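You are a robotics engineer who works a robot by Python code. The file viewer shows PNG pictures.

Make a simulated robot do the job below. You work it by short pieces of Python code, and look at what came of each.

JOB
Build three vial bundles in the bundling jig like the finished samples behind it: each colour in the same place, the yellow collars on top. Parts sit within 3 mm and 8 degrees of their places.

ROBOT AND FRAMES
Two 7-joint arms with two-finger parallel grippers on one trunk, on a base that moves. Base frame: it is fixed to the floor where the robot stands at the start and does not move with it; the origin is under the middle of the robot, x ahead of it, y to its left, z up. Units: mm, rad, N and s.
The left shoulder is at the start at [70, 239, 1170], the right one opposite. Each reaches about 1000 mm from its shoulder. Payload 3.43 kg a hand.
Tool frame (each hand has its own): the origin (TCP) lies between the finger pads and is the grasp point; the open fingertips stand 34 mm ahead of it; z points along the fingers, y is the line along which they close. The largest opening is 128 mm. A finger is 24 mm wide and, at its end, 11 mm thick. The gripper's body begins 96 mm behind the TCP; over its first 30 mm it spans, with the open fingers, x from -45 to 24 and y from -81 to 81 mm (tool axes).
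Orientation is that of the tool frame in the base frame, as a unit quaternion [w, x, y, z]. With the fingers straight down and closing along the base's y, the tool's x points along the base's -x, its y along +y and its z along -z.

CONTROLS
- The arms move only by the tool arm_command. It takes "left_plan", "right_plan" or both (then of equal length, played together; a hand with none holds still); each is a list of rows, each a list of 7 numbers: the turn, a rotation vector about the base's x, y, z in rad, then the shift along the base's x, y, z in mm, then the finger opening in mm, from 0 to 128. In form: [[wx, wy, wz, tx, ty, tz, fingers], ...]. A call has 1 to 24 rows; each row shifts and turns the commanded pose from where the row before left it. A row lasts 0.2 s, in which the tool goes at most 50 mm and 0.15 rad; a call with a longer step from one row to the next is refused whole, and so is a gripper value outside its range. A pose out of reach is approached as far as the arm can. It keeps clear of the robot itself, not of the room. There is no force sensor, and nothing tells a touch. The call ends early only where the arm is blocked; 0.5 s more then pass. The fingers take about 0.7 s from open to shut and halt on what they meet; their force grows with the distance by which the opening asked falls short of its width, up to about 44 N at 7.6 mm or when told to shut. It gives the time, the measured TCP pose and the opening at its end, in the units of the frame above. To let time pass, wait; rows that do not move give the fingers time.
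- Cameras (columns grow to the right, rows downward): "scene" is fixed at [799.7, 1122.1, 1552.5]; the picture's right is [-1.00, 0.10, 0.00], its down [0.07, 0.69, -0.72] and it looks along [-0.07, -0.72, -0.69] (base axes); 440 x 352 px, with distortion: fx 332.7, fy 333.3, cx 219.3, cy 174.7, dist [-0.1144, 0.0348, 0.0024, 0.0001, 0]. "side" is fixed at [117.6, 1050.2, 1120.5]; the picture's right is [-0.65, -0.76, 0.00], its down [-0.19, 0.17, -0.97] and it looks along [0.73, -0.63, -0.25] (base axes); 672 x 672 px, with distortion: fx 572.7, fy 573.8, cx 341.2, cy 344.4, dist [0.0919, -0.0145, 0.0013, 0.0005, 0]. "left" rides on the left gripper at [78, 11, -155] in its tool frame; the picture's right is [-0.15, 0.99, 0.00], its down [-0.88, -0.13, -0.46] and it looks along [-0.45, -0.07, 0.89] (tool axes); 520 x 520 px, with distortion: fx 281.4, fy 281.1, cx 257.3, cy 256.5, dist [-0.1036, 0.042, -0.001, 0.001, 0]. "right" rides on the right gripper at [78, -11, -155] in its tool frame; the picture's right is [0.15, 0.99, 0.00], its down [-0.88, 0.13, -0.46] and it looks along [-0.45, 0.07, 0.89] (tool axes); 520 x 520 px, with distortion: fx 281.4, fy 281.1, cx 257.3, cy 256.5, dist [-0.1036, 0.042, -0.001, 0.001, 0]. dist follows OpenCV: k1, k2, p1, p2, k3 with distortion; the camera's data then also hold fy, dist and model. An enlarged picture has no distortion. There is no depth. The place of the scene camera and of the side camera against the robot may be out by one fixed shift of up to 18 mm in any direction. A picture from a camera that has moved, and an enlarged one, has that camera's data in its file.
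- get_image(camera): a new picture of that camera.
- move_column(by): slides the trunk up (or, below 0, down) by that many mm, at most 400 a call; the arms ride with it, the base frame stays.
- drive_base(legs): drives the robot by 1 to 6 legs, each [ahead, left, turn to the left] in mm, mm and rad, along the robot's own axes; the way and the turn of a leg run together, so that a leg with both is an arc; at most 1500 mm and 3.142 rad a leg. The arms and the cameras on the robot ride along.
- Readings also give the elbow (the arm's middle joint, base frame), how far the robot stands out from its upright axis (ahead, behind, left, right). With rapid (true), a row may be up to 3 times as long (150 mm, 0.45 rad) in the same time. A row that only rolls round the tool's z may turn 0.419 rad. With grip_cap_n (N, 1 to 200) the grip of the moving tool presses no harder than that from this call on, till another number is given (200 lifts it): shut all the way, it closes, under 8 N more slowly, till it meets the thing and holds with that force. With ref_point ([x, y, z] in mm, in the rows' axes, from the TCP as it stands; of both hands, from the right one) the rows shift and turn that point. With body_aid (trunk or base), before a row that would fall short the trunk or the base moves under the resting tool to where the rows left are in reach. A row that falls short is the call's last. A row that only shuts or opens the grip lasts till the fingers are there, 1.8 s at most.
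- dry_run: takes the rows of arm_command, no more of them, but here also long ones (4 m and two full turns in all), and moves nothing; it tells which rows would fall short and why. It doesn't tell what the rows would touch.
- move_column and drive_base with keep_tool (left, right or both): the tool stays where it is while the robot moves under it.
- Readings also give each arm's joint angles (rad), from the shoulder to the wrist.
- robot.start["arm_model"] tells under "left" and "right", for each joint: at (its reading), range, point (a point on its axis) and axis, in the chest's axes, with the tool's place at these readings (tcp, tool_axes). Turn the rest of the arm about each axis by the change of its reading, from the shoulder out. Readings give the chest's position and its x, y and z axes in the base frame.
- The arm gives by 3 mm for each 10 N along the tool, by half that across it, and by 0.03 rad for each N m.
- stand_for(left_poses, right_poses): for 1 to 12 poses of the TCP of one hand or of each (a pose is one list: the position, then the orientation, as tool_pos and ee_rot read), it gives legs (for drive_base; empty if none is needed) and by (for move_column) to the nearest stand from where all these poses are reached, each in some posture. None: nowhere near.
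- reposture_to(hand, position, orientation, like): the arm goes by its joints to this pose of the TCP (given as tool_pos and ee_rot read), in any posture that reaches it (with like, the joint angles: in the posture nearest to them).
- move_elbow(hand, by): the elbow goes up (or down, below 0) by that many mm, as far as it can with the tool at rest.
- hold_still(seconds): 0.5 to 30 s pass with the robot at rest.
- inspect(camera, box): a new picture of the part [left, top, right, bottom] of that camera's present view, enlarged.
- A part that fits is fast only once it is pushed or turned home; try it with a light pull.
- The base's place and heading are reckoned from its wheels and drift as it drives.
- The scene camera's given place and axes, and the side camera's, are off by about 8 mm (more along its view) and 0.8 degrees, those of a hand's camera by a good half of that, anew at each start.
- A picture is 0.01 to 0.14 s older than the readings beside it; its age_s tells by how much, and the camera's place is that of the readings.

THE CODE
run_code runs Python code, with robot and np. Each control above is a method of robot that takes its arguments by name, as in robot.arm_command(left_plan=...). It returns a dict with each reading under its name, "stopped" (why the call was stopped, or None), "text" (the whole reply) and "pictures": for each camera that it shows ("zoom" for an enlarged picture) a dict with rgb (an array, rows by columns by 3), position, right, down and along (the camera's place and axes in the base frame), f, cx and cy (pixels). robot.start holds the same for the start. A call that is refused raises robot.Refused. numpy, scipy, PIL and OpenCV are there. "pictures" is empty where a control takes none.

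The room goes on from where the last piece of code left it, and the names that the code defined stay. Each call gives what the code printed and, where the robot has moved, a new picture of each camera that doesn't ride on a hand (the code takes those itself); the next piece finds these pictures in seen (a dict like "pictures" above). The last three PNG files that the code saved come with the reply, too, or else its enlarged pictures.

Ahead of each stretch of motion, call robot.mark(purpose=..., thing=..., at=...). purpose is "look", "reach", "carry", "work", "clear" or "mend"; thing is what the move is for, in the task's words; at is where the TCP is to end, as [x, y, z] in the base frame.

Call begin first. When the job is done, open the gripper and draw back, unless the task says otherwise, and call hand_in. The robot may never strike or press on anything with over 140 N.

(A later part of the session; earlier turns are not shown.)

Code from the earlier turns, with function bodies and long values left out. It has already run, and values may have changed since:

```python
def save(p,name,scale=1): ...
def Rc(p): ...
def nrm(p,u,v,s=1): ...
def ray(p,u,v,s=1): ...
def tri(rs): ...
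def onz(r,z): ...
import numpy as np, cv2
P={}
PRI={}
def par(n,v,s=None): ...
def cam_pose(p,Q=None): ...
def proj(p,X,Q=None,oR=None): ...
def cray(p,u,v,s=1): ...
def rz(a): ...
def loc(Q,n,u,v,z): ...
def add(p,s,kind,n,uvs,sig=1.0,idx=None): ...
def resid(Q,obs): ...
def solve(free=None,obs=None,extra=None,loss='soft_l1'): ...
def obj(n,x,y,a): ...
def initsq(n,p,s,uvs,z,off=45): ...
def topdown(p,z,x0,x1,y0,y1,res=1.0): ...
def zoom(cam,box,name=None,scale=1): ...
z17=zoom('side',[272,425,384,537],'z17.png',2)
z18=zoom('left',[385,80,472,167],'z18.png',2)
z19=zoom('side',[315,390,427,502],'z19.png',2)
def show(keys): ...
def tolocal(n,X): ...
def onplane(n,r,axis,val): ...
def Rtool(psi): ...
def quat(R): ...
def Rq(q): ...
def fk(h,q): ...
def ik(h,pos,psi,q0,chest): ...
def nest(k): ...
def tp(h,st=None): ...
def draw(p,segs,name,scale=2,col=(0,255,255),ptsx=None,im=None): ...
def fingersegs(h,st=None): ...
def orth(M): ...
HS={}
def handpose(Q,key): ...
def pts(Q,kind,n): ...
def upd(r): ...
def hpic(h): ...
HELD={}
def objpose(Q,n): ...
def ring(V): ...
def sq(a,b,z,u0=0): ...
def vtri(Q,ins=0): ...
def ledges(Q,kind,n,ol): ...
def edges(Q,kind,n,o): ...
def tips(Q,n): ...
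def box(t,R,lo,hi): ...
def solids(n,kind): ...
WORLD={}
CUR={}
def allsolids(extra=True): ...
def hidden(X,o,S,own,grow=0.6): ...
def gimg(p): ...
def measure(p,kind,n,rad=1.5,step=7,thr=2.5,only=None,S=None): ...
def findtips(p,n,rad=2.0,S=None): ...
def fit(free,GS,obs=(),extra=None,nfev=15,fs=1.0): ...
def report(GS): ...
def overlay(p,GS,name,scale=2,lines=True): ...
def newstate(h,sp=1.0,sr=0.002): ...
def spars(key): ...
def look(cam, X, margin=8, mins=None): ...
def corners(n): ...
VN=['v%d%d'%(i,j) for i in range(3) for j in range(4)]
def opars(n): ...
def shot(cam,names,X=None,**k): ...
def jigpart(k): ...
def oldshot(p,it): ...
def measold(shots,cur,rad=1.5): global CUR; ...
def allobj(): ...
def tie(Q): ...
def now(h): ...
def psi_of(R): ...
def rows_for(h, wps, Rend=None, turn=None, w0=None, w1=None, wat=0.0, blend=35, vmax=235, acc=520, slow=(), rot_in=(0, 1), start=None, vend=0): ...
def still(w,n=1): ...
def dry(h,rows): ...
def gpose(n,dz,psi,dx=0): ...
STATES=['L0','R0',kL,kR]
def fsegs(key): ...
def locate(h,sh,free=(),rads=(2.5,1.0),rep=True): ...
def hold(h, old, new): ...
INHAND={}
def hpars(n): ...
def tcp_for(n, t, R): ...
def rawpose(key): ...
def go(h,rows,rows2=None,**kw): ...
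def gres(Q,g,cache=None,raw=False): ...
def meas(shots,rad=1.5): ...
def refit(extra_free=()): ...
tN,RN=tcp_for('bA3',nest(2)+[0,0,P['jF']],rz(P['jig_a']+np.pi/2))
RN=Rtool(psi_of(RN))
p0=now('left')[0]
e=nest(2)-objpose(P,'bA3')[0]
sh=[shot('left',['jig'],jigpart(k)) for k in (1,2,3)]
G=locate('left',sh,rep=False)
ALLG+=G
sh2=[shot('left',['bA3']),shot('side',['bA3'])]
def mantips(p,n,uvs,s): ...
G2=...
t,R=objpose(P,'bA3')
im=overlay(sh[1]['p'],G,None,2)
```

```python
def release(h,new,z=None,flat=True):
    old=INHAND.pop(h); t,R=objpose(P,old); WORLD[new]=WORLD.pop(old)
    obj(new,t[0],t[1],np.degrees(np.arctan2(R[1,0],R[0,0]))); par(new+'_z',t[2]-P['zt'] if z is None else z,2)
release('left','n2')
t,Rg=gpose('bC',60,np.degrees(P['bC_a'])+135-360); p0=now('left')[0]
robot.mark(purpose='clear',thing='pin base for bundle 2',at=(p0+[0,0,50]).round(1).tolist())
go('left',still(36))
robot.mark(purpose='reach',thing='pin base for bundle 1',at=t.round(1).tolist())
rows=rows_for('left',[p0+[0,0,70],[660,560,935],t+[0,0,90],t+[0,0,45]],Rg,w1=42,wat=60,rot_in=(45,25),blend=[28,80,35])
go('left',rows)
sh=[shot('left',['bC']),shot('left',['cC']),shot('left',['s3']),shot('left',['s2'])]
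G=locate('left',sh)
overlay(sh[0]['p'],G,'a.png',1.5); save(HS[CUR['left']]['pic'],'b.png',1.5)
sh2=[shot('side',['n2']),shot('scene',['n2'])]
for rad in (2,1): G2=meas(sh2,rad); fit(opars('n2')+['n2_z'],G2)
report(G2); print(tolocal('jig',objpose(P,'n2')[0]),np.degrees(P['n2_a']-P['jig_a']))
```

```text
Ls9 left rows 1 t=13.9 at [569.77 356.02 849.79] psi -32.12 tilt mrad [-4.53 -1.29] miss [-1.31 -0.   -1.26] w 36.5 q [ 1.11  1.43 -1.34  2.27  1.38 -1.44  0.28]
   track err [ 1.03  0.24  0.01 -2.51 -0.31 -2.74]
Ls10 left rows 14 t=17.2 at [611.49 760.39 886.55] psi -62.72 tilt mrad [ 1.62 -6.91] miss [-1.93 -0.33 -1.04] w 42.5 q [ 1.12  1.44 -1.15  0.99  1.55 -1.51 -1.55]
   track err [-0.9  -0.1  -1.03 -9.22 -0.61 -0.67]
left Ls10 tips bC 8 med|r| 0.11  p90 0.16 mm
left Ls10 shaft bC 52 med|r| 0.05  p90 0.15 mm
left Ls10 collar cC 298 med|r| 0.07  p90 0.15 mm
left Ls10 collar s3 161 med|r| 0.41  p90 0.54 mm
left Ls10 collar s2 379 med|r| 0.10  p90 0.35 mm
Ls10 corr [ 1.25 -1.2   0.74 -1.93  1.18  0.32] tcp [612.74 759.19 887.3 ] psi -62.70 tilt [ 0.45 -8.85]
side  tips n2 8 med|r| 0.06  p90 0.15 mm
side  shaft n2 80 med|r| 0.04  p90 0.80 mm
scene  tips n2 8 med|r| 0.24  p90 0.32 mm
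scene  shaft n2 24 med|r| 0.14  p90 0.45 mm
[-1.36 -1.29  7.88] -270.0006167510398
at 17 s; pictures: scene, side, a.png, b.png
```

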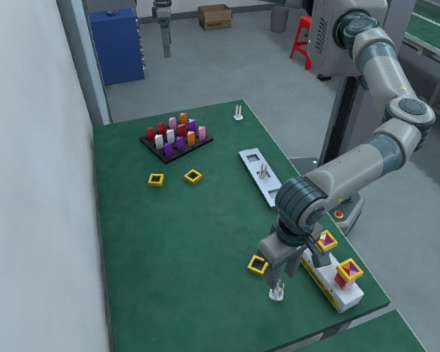

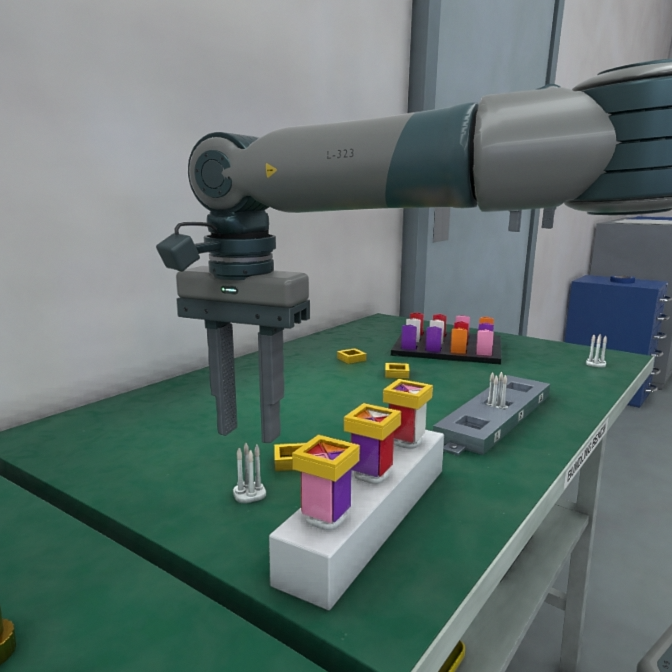

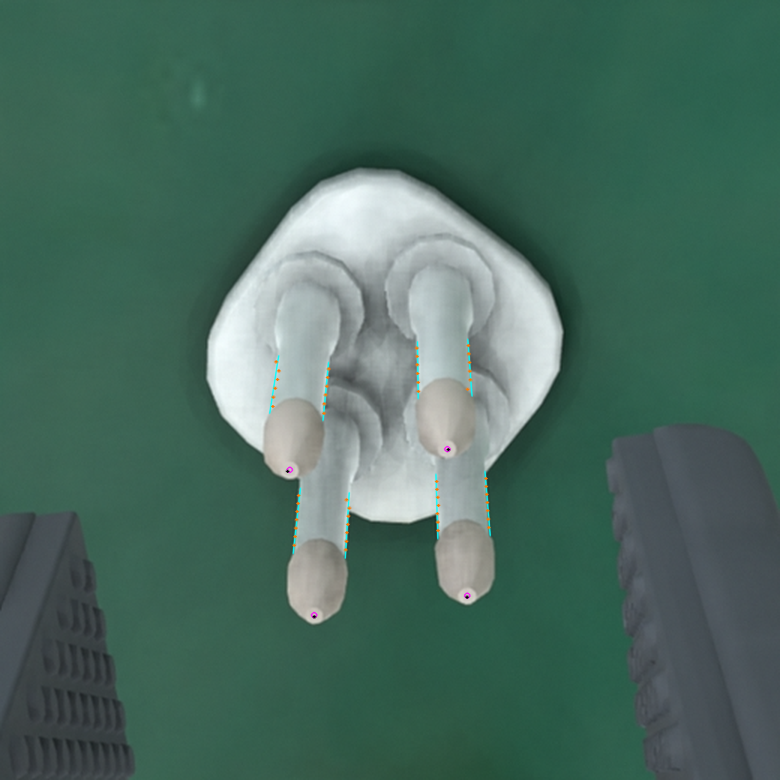

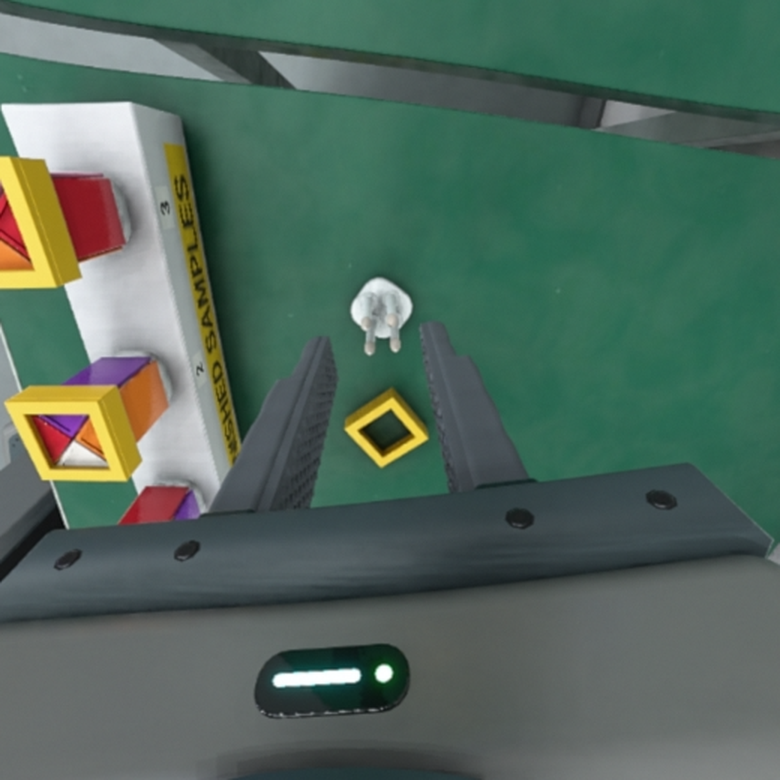

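```python
ALLG+=G; STATES.append(CUR['left'])
def tight(k):
    for a in spars(k): PRI[a]=(0,0.8 if '_t' in a else 0.0012)
t,Rg=gpose('bC',60,np.degrees(P['bC_a'])+135-360); p0=now('left')[0]
go('left',rows_for('left',[[t[0],t[1],p0[2]-15],t],Rg,w1=30,vmax=90,blend=10,rot_in=(0,25))+still(0))
sh=[shot('left',['cC']),shot('left',['s3']),shot('left',['s2'])]
G=locate('left',sh,rep=False); ALLG+=G; STATES.append(CUR['left'])
hold('left','bC','bC2'); par('bC2_y',0.1,0.3)
sh2=[shot('left',['bC2']),shot('side',['bC2'])]
G2=meas(sh2,1.2); report(G2); overlay(sh2[0]['p'],G2,'a.png',1.5); im=overlay(sh2[1]['p'],G2,None,1.5); draw(sh2[1]['p'],fsegs(CUR['left']),'b.png',1.5,im=im)
```

```text
Ls11 left rows 5 t=19.4 at [612.63 762.97 843.28] psi -62.75 tilt mrad [2.14 4.8 ] miss [-0.79  2.25  0.69] w 18.5 q [ 1.03  1.41 -1.17  0.96  1.58 -1.4  -1.56]
   track err [-0.44  0.96  0.4  -6.35 -1.56  1.16]
Ls11 corr [ 1.61 -1.7  -0.21  0.07  1.21  1.22] tcp [614.24 761.27 843.08] psi -62.68 tilt [0.93 4.88]
{'bC2_x': 0.34, 'bC2_y': -1.17, 'bC2_z': -60.48, 'bC2_a': -135.16, 'bC2_p': 0.0, 'bC2_q': 0.0}
left Ls11 tips bC2 4 med|r| 0.34  p90 0.84 mm
left Ls11 shaft bC2 35 med|r| 0.11  p90 0.17 mm
side  tips bC2 4 med|r| 0.35  p90 0.67 mm
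side  shaft bC2 26 med|r| 0.03  p90 0.14 mm
at 19 s; pictures: scene, side, a.png, b.png
```

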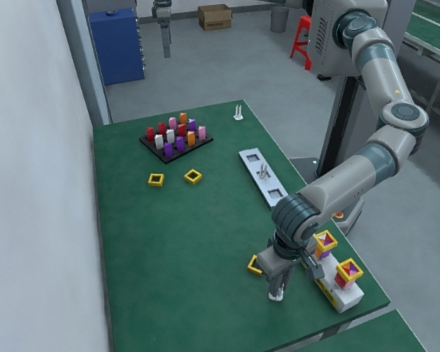

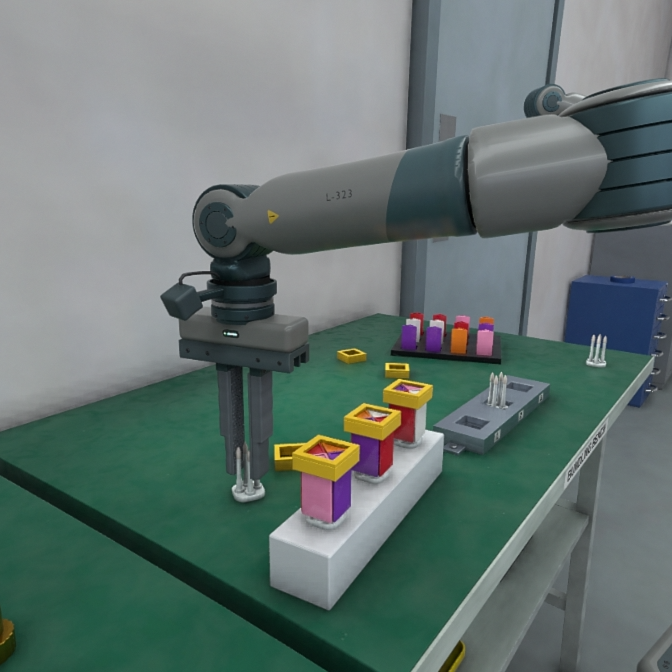

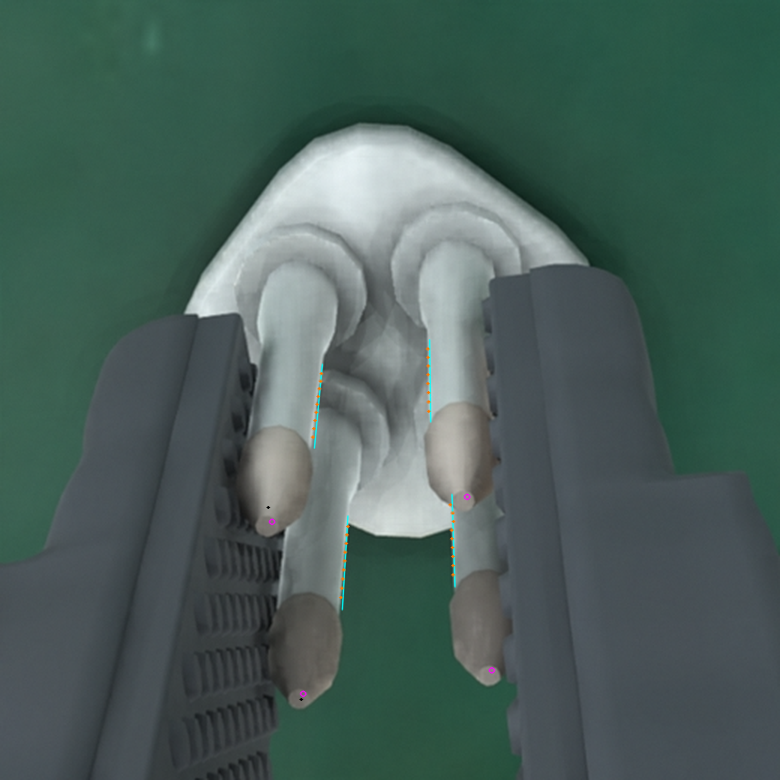

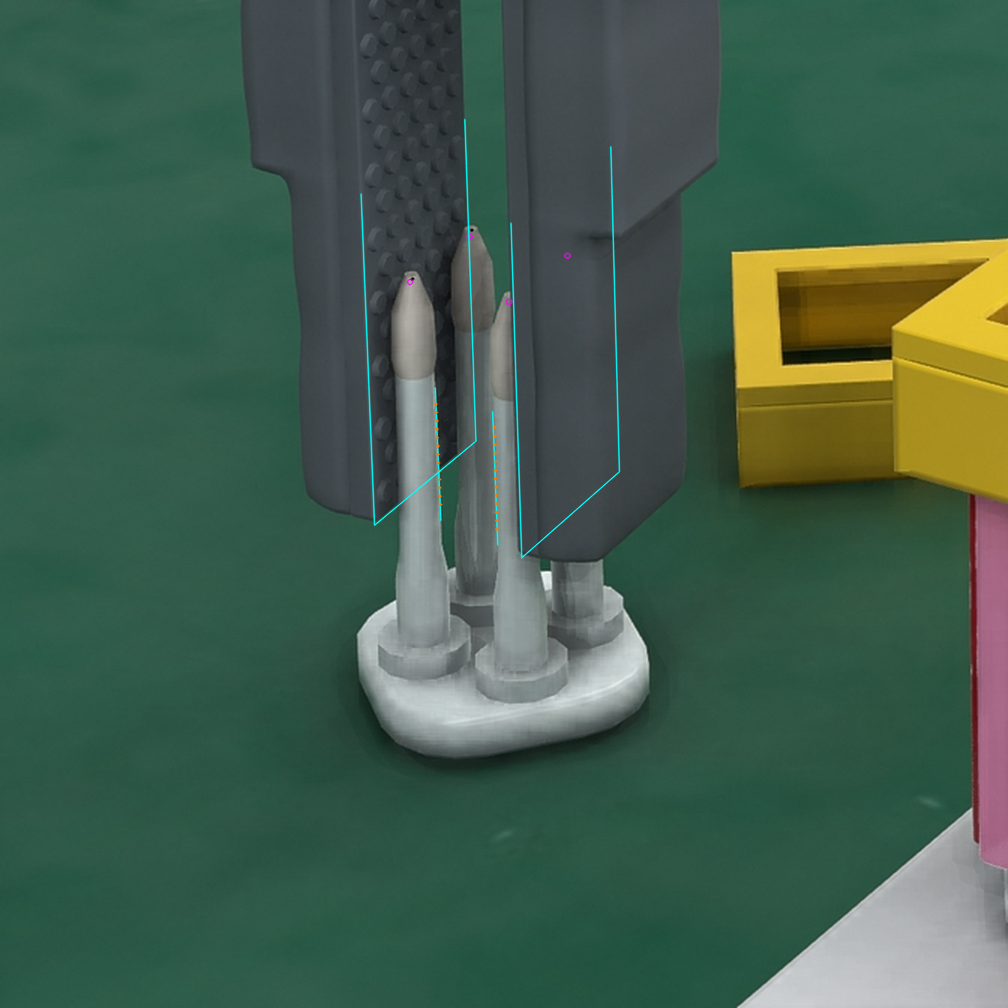

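```python
G2=[g for g in G2 if g['kind']!='tips']+[mantips(sh2[0]['p'],'bC2',[(267,526),(463,502),(489,676),(299,699)],1.5),mantips(sh2[1]['p'],'bC2',[(411,274),(471,228)],1.5)]
fit(hpars('bC2'),G2,fs=3); show(hpars('bC2')); print(P['bC2_p'],P['bC2_q']); report(G2)
par('jF',7.9,0.3)
tN,RN=tcp_for('bC2',nest(1)+[0,0,P['jF']],rz(P['jig_a']+np.pi/2)); RN=Rtool(psi_of(RN)); print(tN,psi_of(RN))
p0=now('left')[0]
robot.mark(purpose='carry',thing='pin base for bundle 1',at=tN.round(1).tolist())
go('left',rows_for('left',[p0+[0,0,75],[660,580,925],tN+[0,0,70],tN+[0,0,19]],RN,rot_in=(25,35),blend=[35,80,30],slow=[(-20,0,70)]))
sh=[shot('left',['jig'],jigpart(k)) for k in (1,2,3)]+[shot('left',['n2'])]
G=locate('left',sh,free=opars('n2'))
sh2=[shot('left',['bC2']),shot('side',['bC2'])]
G2=meas(sh2,1.0); report(G2)
im=overlay(sh2[0]['p'],G2,'a.png',1.5); im=overlay(sh2[1]['p'],G2,None,1.5); draw(sh2[1]['p'],fsegs(CUR['left']),'b.png',1.5,im=im)
print('base in nest frame',tolocal('jig',objpose(P,'bC2')[0])-[P['jP'],0,0],'n2',tolocal('jig',objpose(P,'n2')[0]))
```

```text
{'bC2_x': 0.29, 'bC2_y': 0.23, 'bC2_z': -59.43, 'bC2_a': -134.97, 'bC2_p': 0.0, 'bC2_q': 0.01}
0.0009171120862771236 0.005794700539340626
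left Ls11 shaft bC2 35 med|r| 0.03  p90 0.08 mm
side  shaft bC2 26 med|r| 0.03  p90 0.08 mm
left Ls11 tips bC2 8 med|r| 0.02  p90 0.04 mm
side  tips bC2 4 med|r| 0.06  p90 0.11 mm
[549.43 444.33 849.92] -32.0579576628321
Ls12 left rows 13 t=22.6 at [549.09 445.98 869.11] psi -32.52 tilt mrad [-0.8   2.44] miss [-0.34  1.65  0.19] w 18.5 q [ 0.93  1.62 -1.16  2.17  1.46 -1.36 -0.  ]
   track err [ 0.83  0.91  0.39 -2.8  -2.66 -5.66]
left Ls12 jig jig 82 med|r| 0.07  p90 0.12 mm
left Ls12 pock jig 57 med|r| 0.05  p90 0.08 mm
left Ls12 jig jig 37 med|r| 0.04  p90 0.06 mm
left Ls12 pock jig 30 med|r| 0.03  p90 0.08 mm
left Ls12 jig jig 13 med|r| 0.03  p90 0.03 mm
left Ls12 pock jig 11 med|r| 0.05  p90 0.05 mm
Ls12 corr [ 0.08 -0.52  0.04 -0.6  -0.76  0.71] tcp [549.17 445.46 869.15] psi -32.48 tilt [-0.04  1.85]
left Ls12 tips bC2 6 med|r| 1.16  p90 1.35 mm
left Ls12 shaft bC2 35 med|r| 0.08  p90 0.28 mm
side  tips bC2 4 med|r| 0.19  p90 0.34 mm
side  shaft bC2 33 med|r| 0.07  p90 0.41 mm
base in nest frame [ 1.21 -0.36 27.13] n2 [-0.56 -0.94  7.88]
at 23 s; pictures: scene, side, a.png, b.png
```

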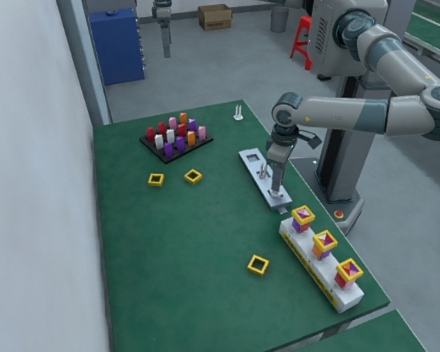

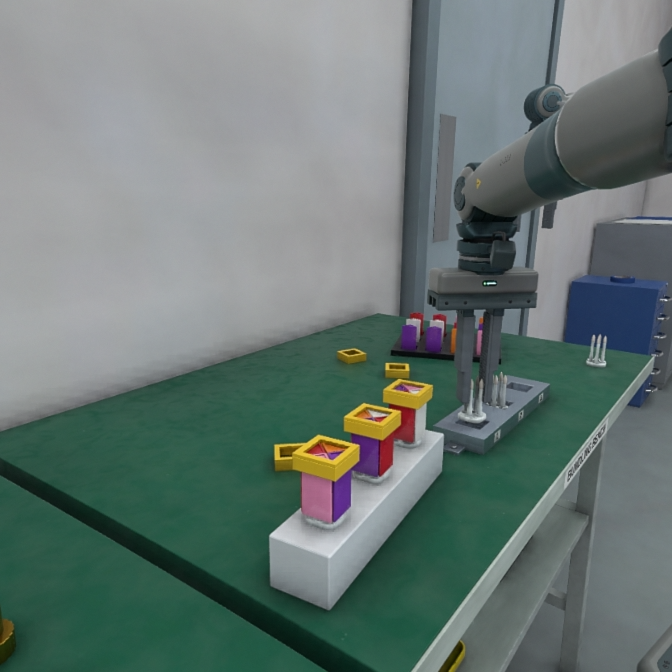

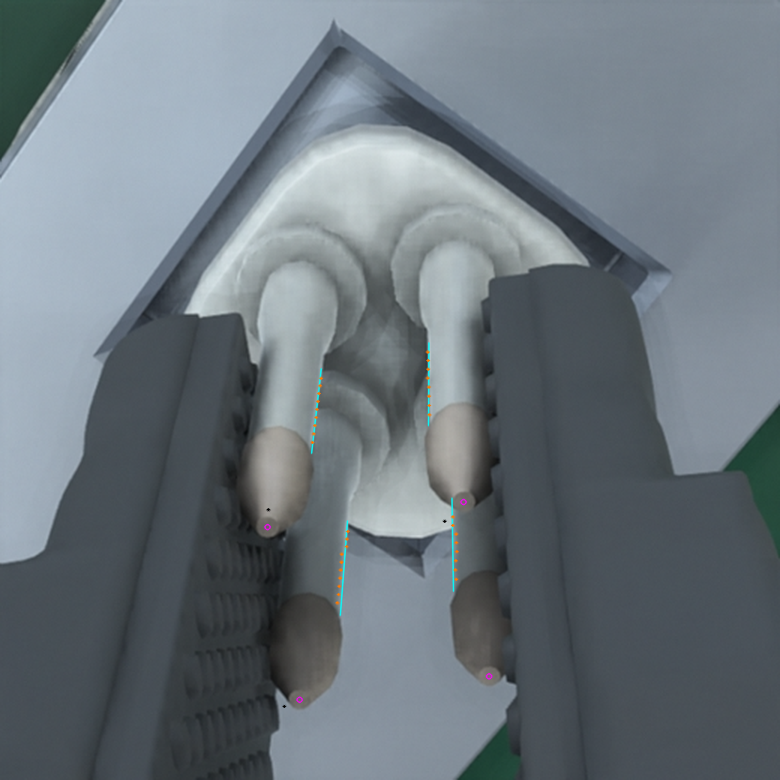

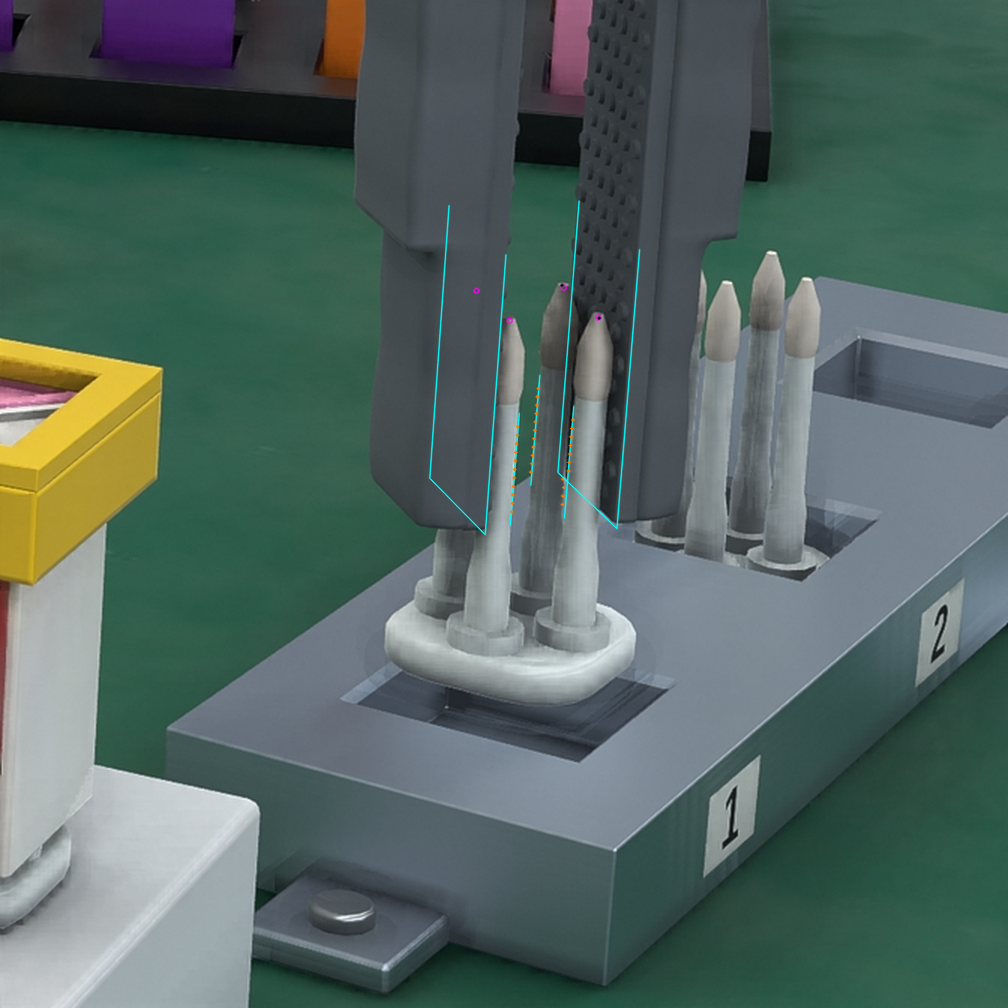

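```python
ALLG+=[g for g in G if g['n']=='jig']; STATES.append(CUR['left'])
p0,R0=now('left'); e=nest(1)+[0,0,P['jF']+0.5]-objpose(P,'bC2')[0]
Rg=rz(np.radians(psi_of(RN)-psi_of(R0)))@R0
go('left',rows_for('left',[p0+[e[0],e[1],-5],p0+e],Rg,vmax=40,blend=4,rot_in=(0,12))+still(0))
sh=[shot('left',['jig'],jigpart(k)) for k in (1,2)]
G=locate('left',sh,rep=False)
sh2=[shot('side',['bC2'])]
G2=meas(sh2,1.0); report(G2)
im=overlay(sh2[0]['p'],G2,None,1.5); draw(sh2[0]['p'],fsegs(CUR['left']),'b.png',1.5,im=im)
print('base in nest frame',tolocal('jig',objpose(P,'bC2')[0])-[P['jP'],0,0])
```

```text
Ls13 left rows 4 t=23.8 at [548.45 444.6  850.6 ] psi -31.96 tilt mrad [-3.73  1.37] miss [-0.64  0.4   0.18] w 18.5 q [ 0.9   1.61 -1.18  2.16  1.43 -1.32  0.01]
   track err [ 0.28  0.78  0.6  -3.84  0.22 -3.25]
Ls13 corr [ 1.51 -0.37 -0.31 -0.28 -0.96  0.01] tcp [549.95 444.23 850.29] psi -31.96 tilt [-2.77  1.1 ]
side  tips bC2 4 med|r| 0.32  p90 0.42 mm
side  shaft bC2 33 med|r| 0.08  p90 0.20 mm
base in nest frame [-0.17 -0.69  8.26]
at 24 s; pictures: scene, side, b.png
```

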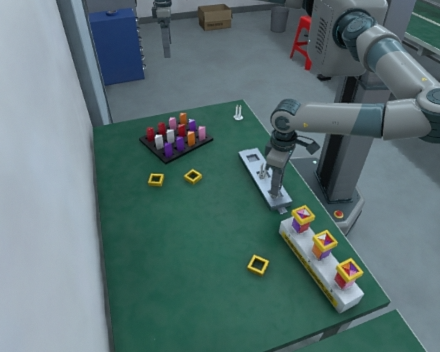

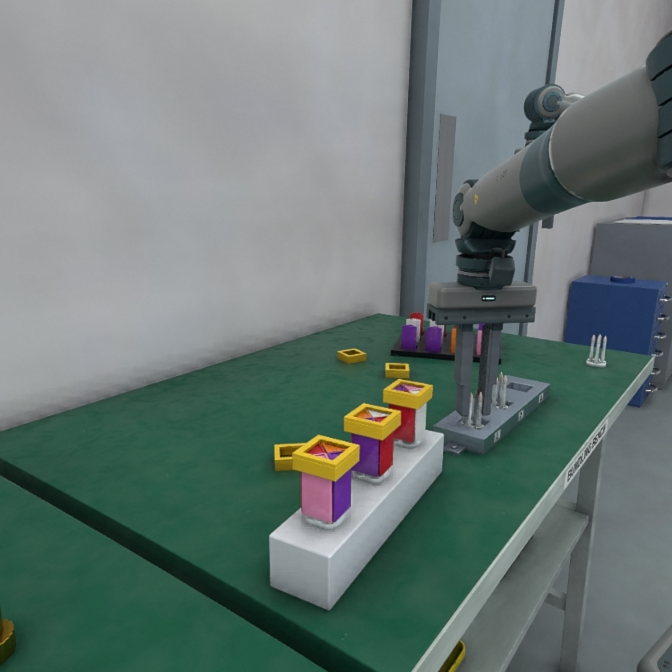

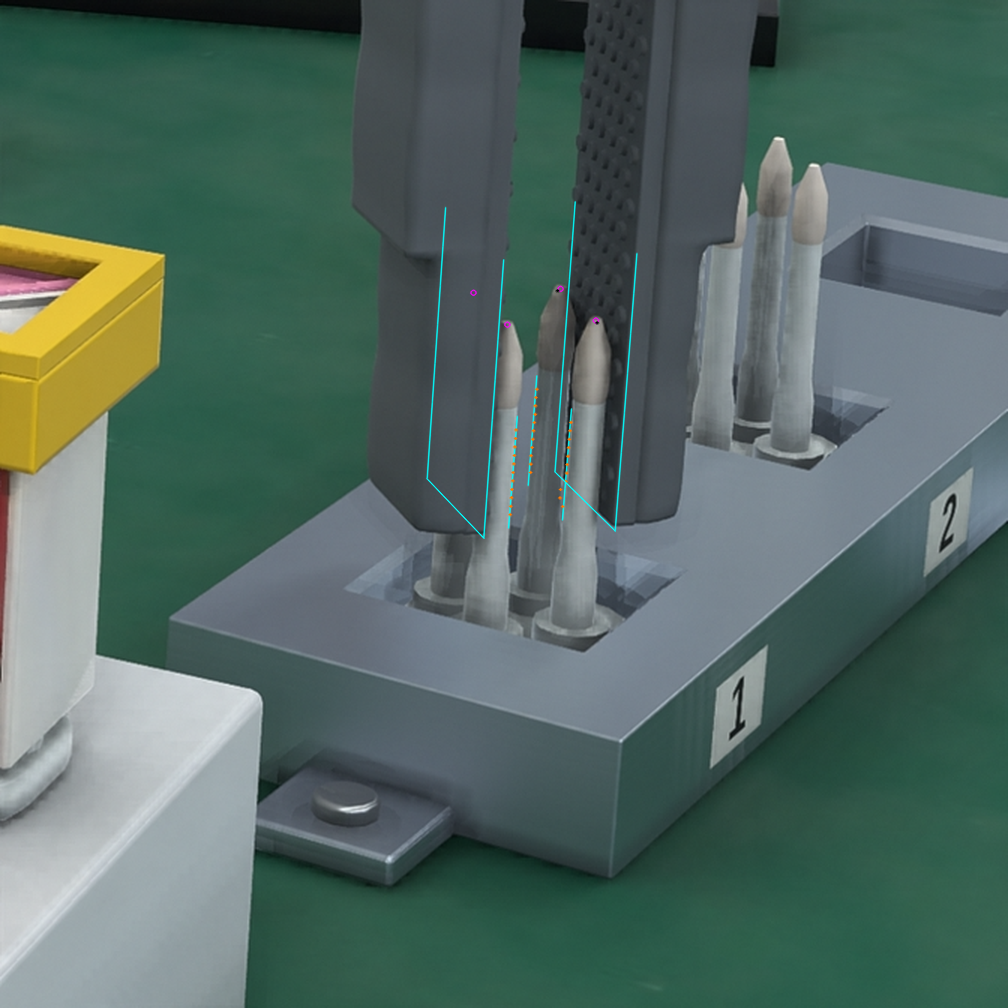

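```python
ALLG+=G; STATES.append(CUR['left'])
_objpose=objpose
def objpose(Q,n):
    if n[0]=='S':
        s='s'+n[1]; a=Q[s+'_a']+int(n[2])*np.pi/2
        return np.array([Q[s+'_x']+Q['sd']*np.cos(a),Q[s+'_y']+Q['sd']*np.sin(a),Q['zt']+Q[s+'_z']+Q['cH']-Q['lip']]),rz(a)
    return _objpose(Q,n)
par('sd',9.77,1); par('lip',2.8,1)
SV=['S%d%d'%(i,j) for i in (1,2,3) for j in range(4)]
for n in SV: WORLD[n]='vial'
ps={}
for g in ALLG:
    if g['n'] in('s2','s3'): ps[id(g['p'])]=(g['p'],g['n'])
shv=[oldshot(p,[('collar',n)]+[('vial','S%s%d'%(n[1],j)) for j in range(4)]) for p,n in list(ps.values())+[(z17,'s3'),(z19,'s2')]]
fr=opars('s2')+opars('s3')+['s2_z','s3_z']
keep={k:P[k] for k in ('vR','vrr','vH')}
for rad in (1.0,0.6,0.5):
    Gs=measold(shv,{},rad); sd=fit(fr+['sd','lip','vR','vH','vrr'],Gs)
show(['sd','lip','vR','vH','vrr','s2_z','s3_z']); print(keep)
overlay(z18,Gs,'a.png'); overlay(z17,Gs,'b.png',1.5); overlay(shv[2]['p'],Gs,'c.png')
```

```text
{'sd': 10.25, 'lip': 3.04, 'vR': 6.58, 'vH': 53.62, 'vrr': 0.73, 's2_z': 101.03, 's3_z': 100.97}
{'vR': 6.772917628176222, 'vrr': 1.0910003905491705, 'vH': 53.5}
at 24 s; pictures: a.png, b.png, c.png
```

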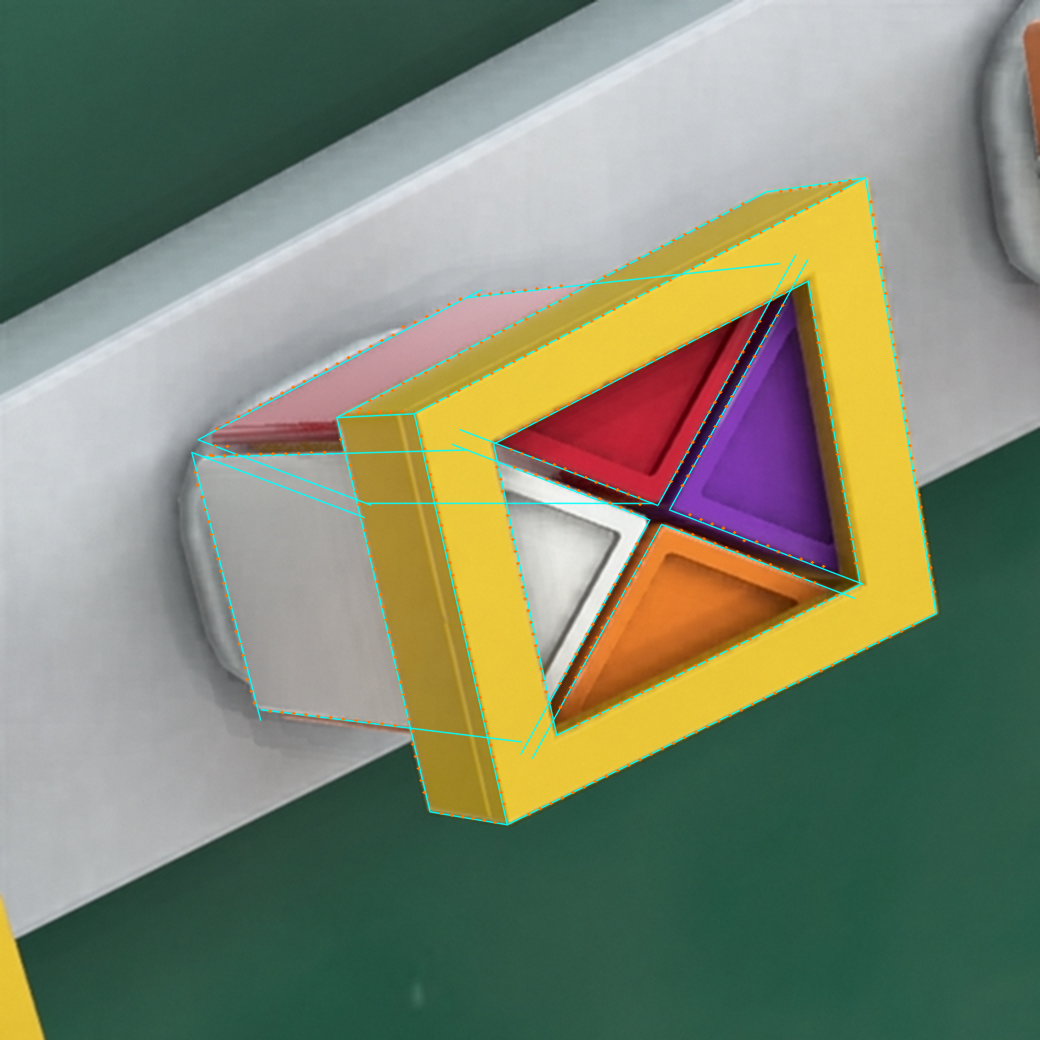

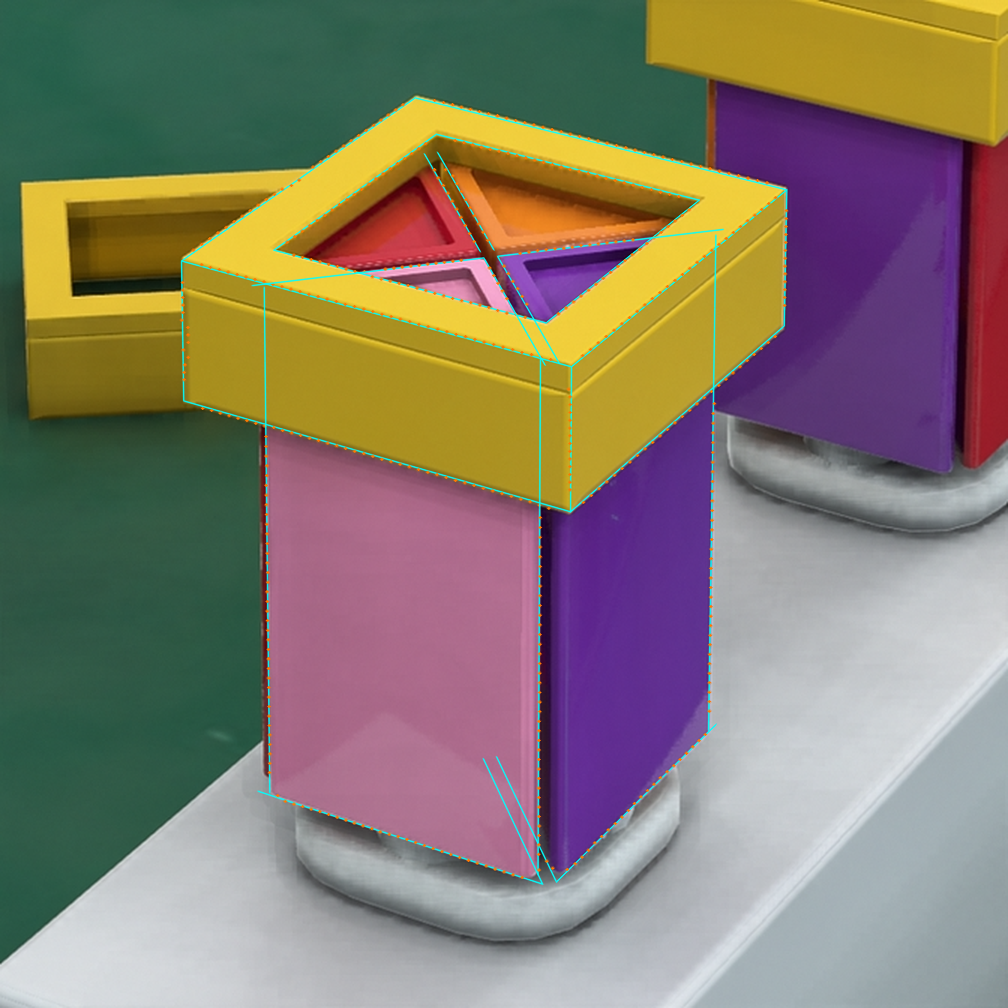

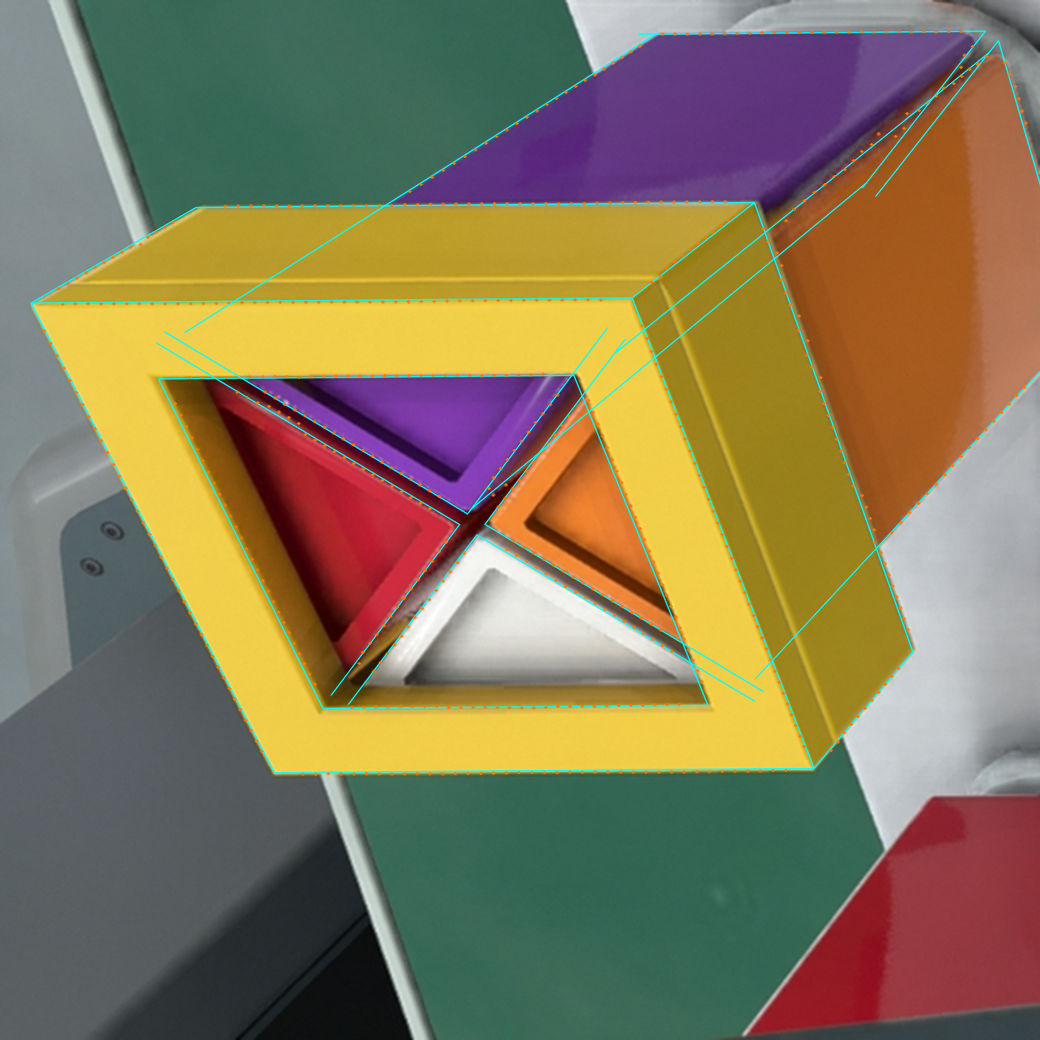

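```python
for n in SV: WORLD.pop(n)
P.update(vR=6.7,vrr=0.95,sd=10.15,vH=53.6)
VD=P['vR']*(1+np.sqrt(2))-P['vrr']*(np.sqrt(2)-1); VC_OFF=P['vR']-VD/2; DEPTH=12
print(VD,VC_OFF)
def vgrasp(n,opt):
    t,R=objpose(P,n); psi=np.degrees(P[n+'_a'])-90-(180 if opt=='B' else 0)
    return t+R@np.array([VC_OFF,0,34-DEPTH]),Rtool(psi),psi
PSI={'left':-32.0}
def reach_vial(n,opt,thing,zs=915,up=None):
    t,Rg,psi=vgrasp(n,opt); p0,R0=now('left')
    robot.mark(purpose='reach',thing=thing,at=t.round(1).tolist())
    zs=max(zs,p0[2]+15); a=np.array([p0[0],p0[1],zs+10]); b=np.array([t[0],t[1],zs+10]); cur=PSI['left']
    rows=rows_for('left',[a,b,t+[0,0,22]],Rg,turn=psi-cur,w1=32,wat=40,rot_in=(max(10,zs-p0[2]-20),25),blend=[28,28],slow=[(-15,0,70)])
    go('left',rows); PSI['left']=psi
def near(n,k=4):
    t=objpose(P,n)[0]; L=[m for m in WORLD if WORLD[m]=='vial' and m not in HELD and m!=n]
    return sorted(L,key=lambda m:np.linalg.norm(objpose(P,m)[0]-t))[:k]
def tray_shots(n=None):
    vs=[m for m in VN if m in WORLD]; sh=[]
    if n: sh.append(shot('left',[n]))
    for c in ((-1,1),(1,1),(-1,-1),(1,-1)):
        X=np.array([loc(P,'tray',c[0]*a,c[1]*b,z) for a in(10,108) for b in (20,92) for z in (11,)])
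        ref=HS[CUR['left']]['pic']; uv=proj(ref,X); m=uv.mean(0)
        if -20<m[0]<540 and -20<m[1]<360: sh.append(shot('left',[v for v in vs if v!=n]+['tray'],X,margin=5))
    return sh
release('left','n1'); p0=now('left')[0]
robot.mark(purpose='clear',thing='pin base for bundle 1',at=(p0+[0,0,50]).round(1).tolist())
go('left',still(34))
reach_vial('v13','A','white vial for bundle 1')
sh=tray_shots('v13'); G=locate('left',sh); overlay(sh[0]['p'],G,'a.png',1.5); save(HS[CUR['left']]['pic'],'b.png',1.5)
sh2=[shot('side',['n1','n2']),shot('scene',['n1','n2'])]
for rad in (2,1): G2=meas(sh2,rad); fit(opars('n2')+['n2_z']+opars('n1')+['n1_z'],G2)
report(G2)
def nestrel(n,k):
    t,R=objpose(P,n); return tolocal('jig',t)-[(2-k)*P['jP'],0,0],round((np.degrees(np.arctan2(R[1,0],R[0,0])-P['jig_a'])+45)%90-45,2)
print(nestrel('n1',1),nestrel('n2',2)); print(vgrasp('v13','A')[0])
```

```text
15.781727983645295 -1.1908639918226473
Ls14 left rows 1 t=24.4 at [548.08 444.55 850.18] psi -31.96 tilt mrad [-4.8   0.42] miss [-1.87  0.32 -0.1 ] w 34.4 q [ 0.9   1.61 -1.18  2.16  1.43 -1.32  0.01]
   track err [-0.09  0.73  0.18 -4.8   1.29 -3.3 ]
Ls15 left rows 15 t=28.3 at [918.15 158.38 883.58] psi 34.70 tilt mrad [0.33 4.74] miss [ 0.93  0.62 -0.31] w 31.8 q [ 1.32  0.47 -1.2   1.16  1.26 -1.71  1.24]
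   track err [ 0.83  1.35 -0.12  1.67 -4.2  -3.58]
left Ls15 vial v13 116 med|r| 0.14  p90 0.33 mm
left Ls15 vial v00 9 med|r| 0.08  p90 0.16 mm
left Ls15 vial v01 68 med|r| 0.15  p90 0.40 mm
left Ls15 vial v02 55 med|r| 0.07  p90 0.17 mm
left Ls15 vial v03 8 med|r| 0.04  p90 0.07 mm
left Ls15 vial v10 16 med|r| 0.10  p90 0.44 mm
left Ls15 vial v11 59 med|r| 0.12  p90 0.23 mm
left Ls15 vial v12 48 med|r| 0.13  p90 0.42 mm
left Ls15 tray tray 41 med|r| 0.17  p90 0.25 mm
left Ls15 vial v02 85 med|r| 0.05  p90 0.25 mm
left Ls15 vial v03 78 med|r| 0.07  p90 0.19 mm
left Ls15 vial v12 41 med|r| 0.16  p90 0.26 mm
left Ls15 tray tray 43 med|r| 0.14  p90 0.22 mm
left Ls15 vial v10 19 med|r| 0.08  p90 0.44 mm
left Ls15 vial v11 35 med|r| 0.12  p90 0.24 mm
left Ls15 vial v12 12 med|r| 0.20  p90 0.71 mm
left Ls15 vial v20 36 med|r| 0.08  p90 0.15 mm
left Ls15 vial v21 72 med|r| 0.09  p90 0.17 mm
left Ls15 vial v22 41 med|r| 0.13  p90 0.18 mm
left Ls15 tray tray 37 med|r| 0.06  p90 0.18 mm
left Ls15 vial v12 39 med|r| 0.05  p90 0.65 mm
left Ls15 vial v22 88 med|r| 0.04  p90 0.14 mm
left Ls15 vial v23 70 med|r| 0.09  p90 0.24 mm
left Ls15 tray tray 42 med|r| 0.05  p90 0.12 mm
Ls15 corr [-0.38  0.05  0.09 -0.1   2.29  0.02] tcp [917.78 158.43 883.67] psi 34.71 tilt [-1.96  4.64]
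side  tips n1 8 med|r| 0.04  p90 0.12 mm
side  shaft n1 88 med|r| 0.05  p90 0.42 mm
side  tips n2 8 med|r| 0.03  p90 0.03 mm
side  shaft n2 80 med|r| 0.05  p90 0.18 mm
scene  tips n1 8 med|r| 0.25  p90 0.41 mm
scene  shaft n1 24 med|r| 0.19  p90 0.76 mm
scene  tips n2 8 med|r| 0.21  p90 0.34 mm
scene  shaft n2 24 med|r| 0.10  p90 0.83 mm
(array([ 0.05, -0.15,  7.98]), np.float64(0.28)) (array([-1.25, -1.28,  7.93]), np.float64(-0.05))
[917.23 157.77 861.89]
at 28 s; pictures: scene, side, a.png, b.png
```

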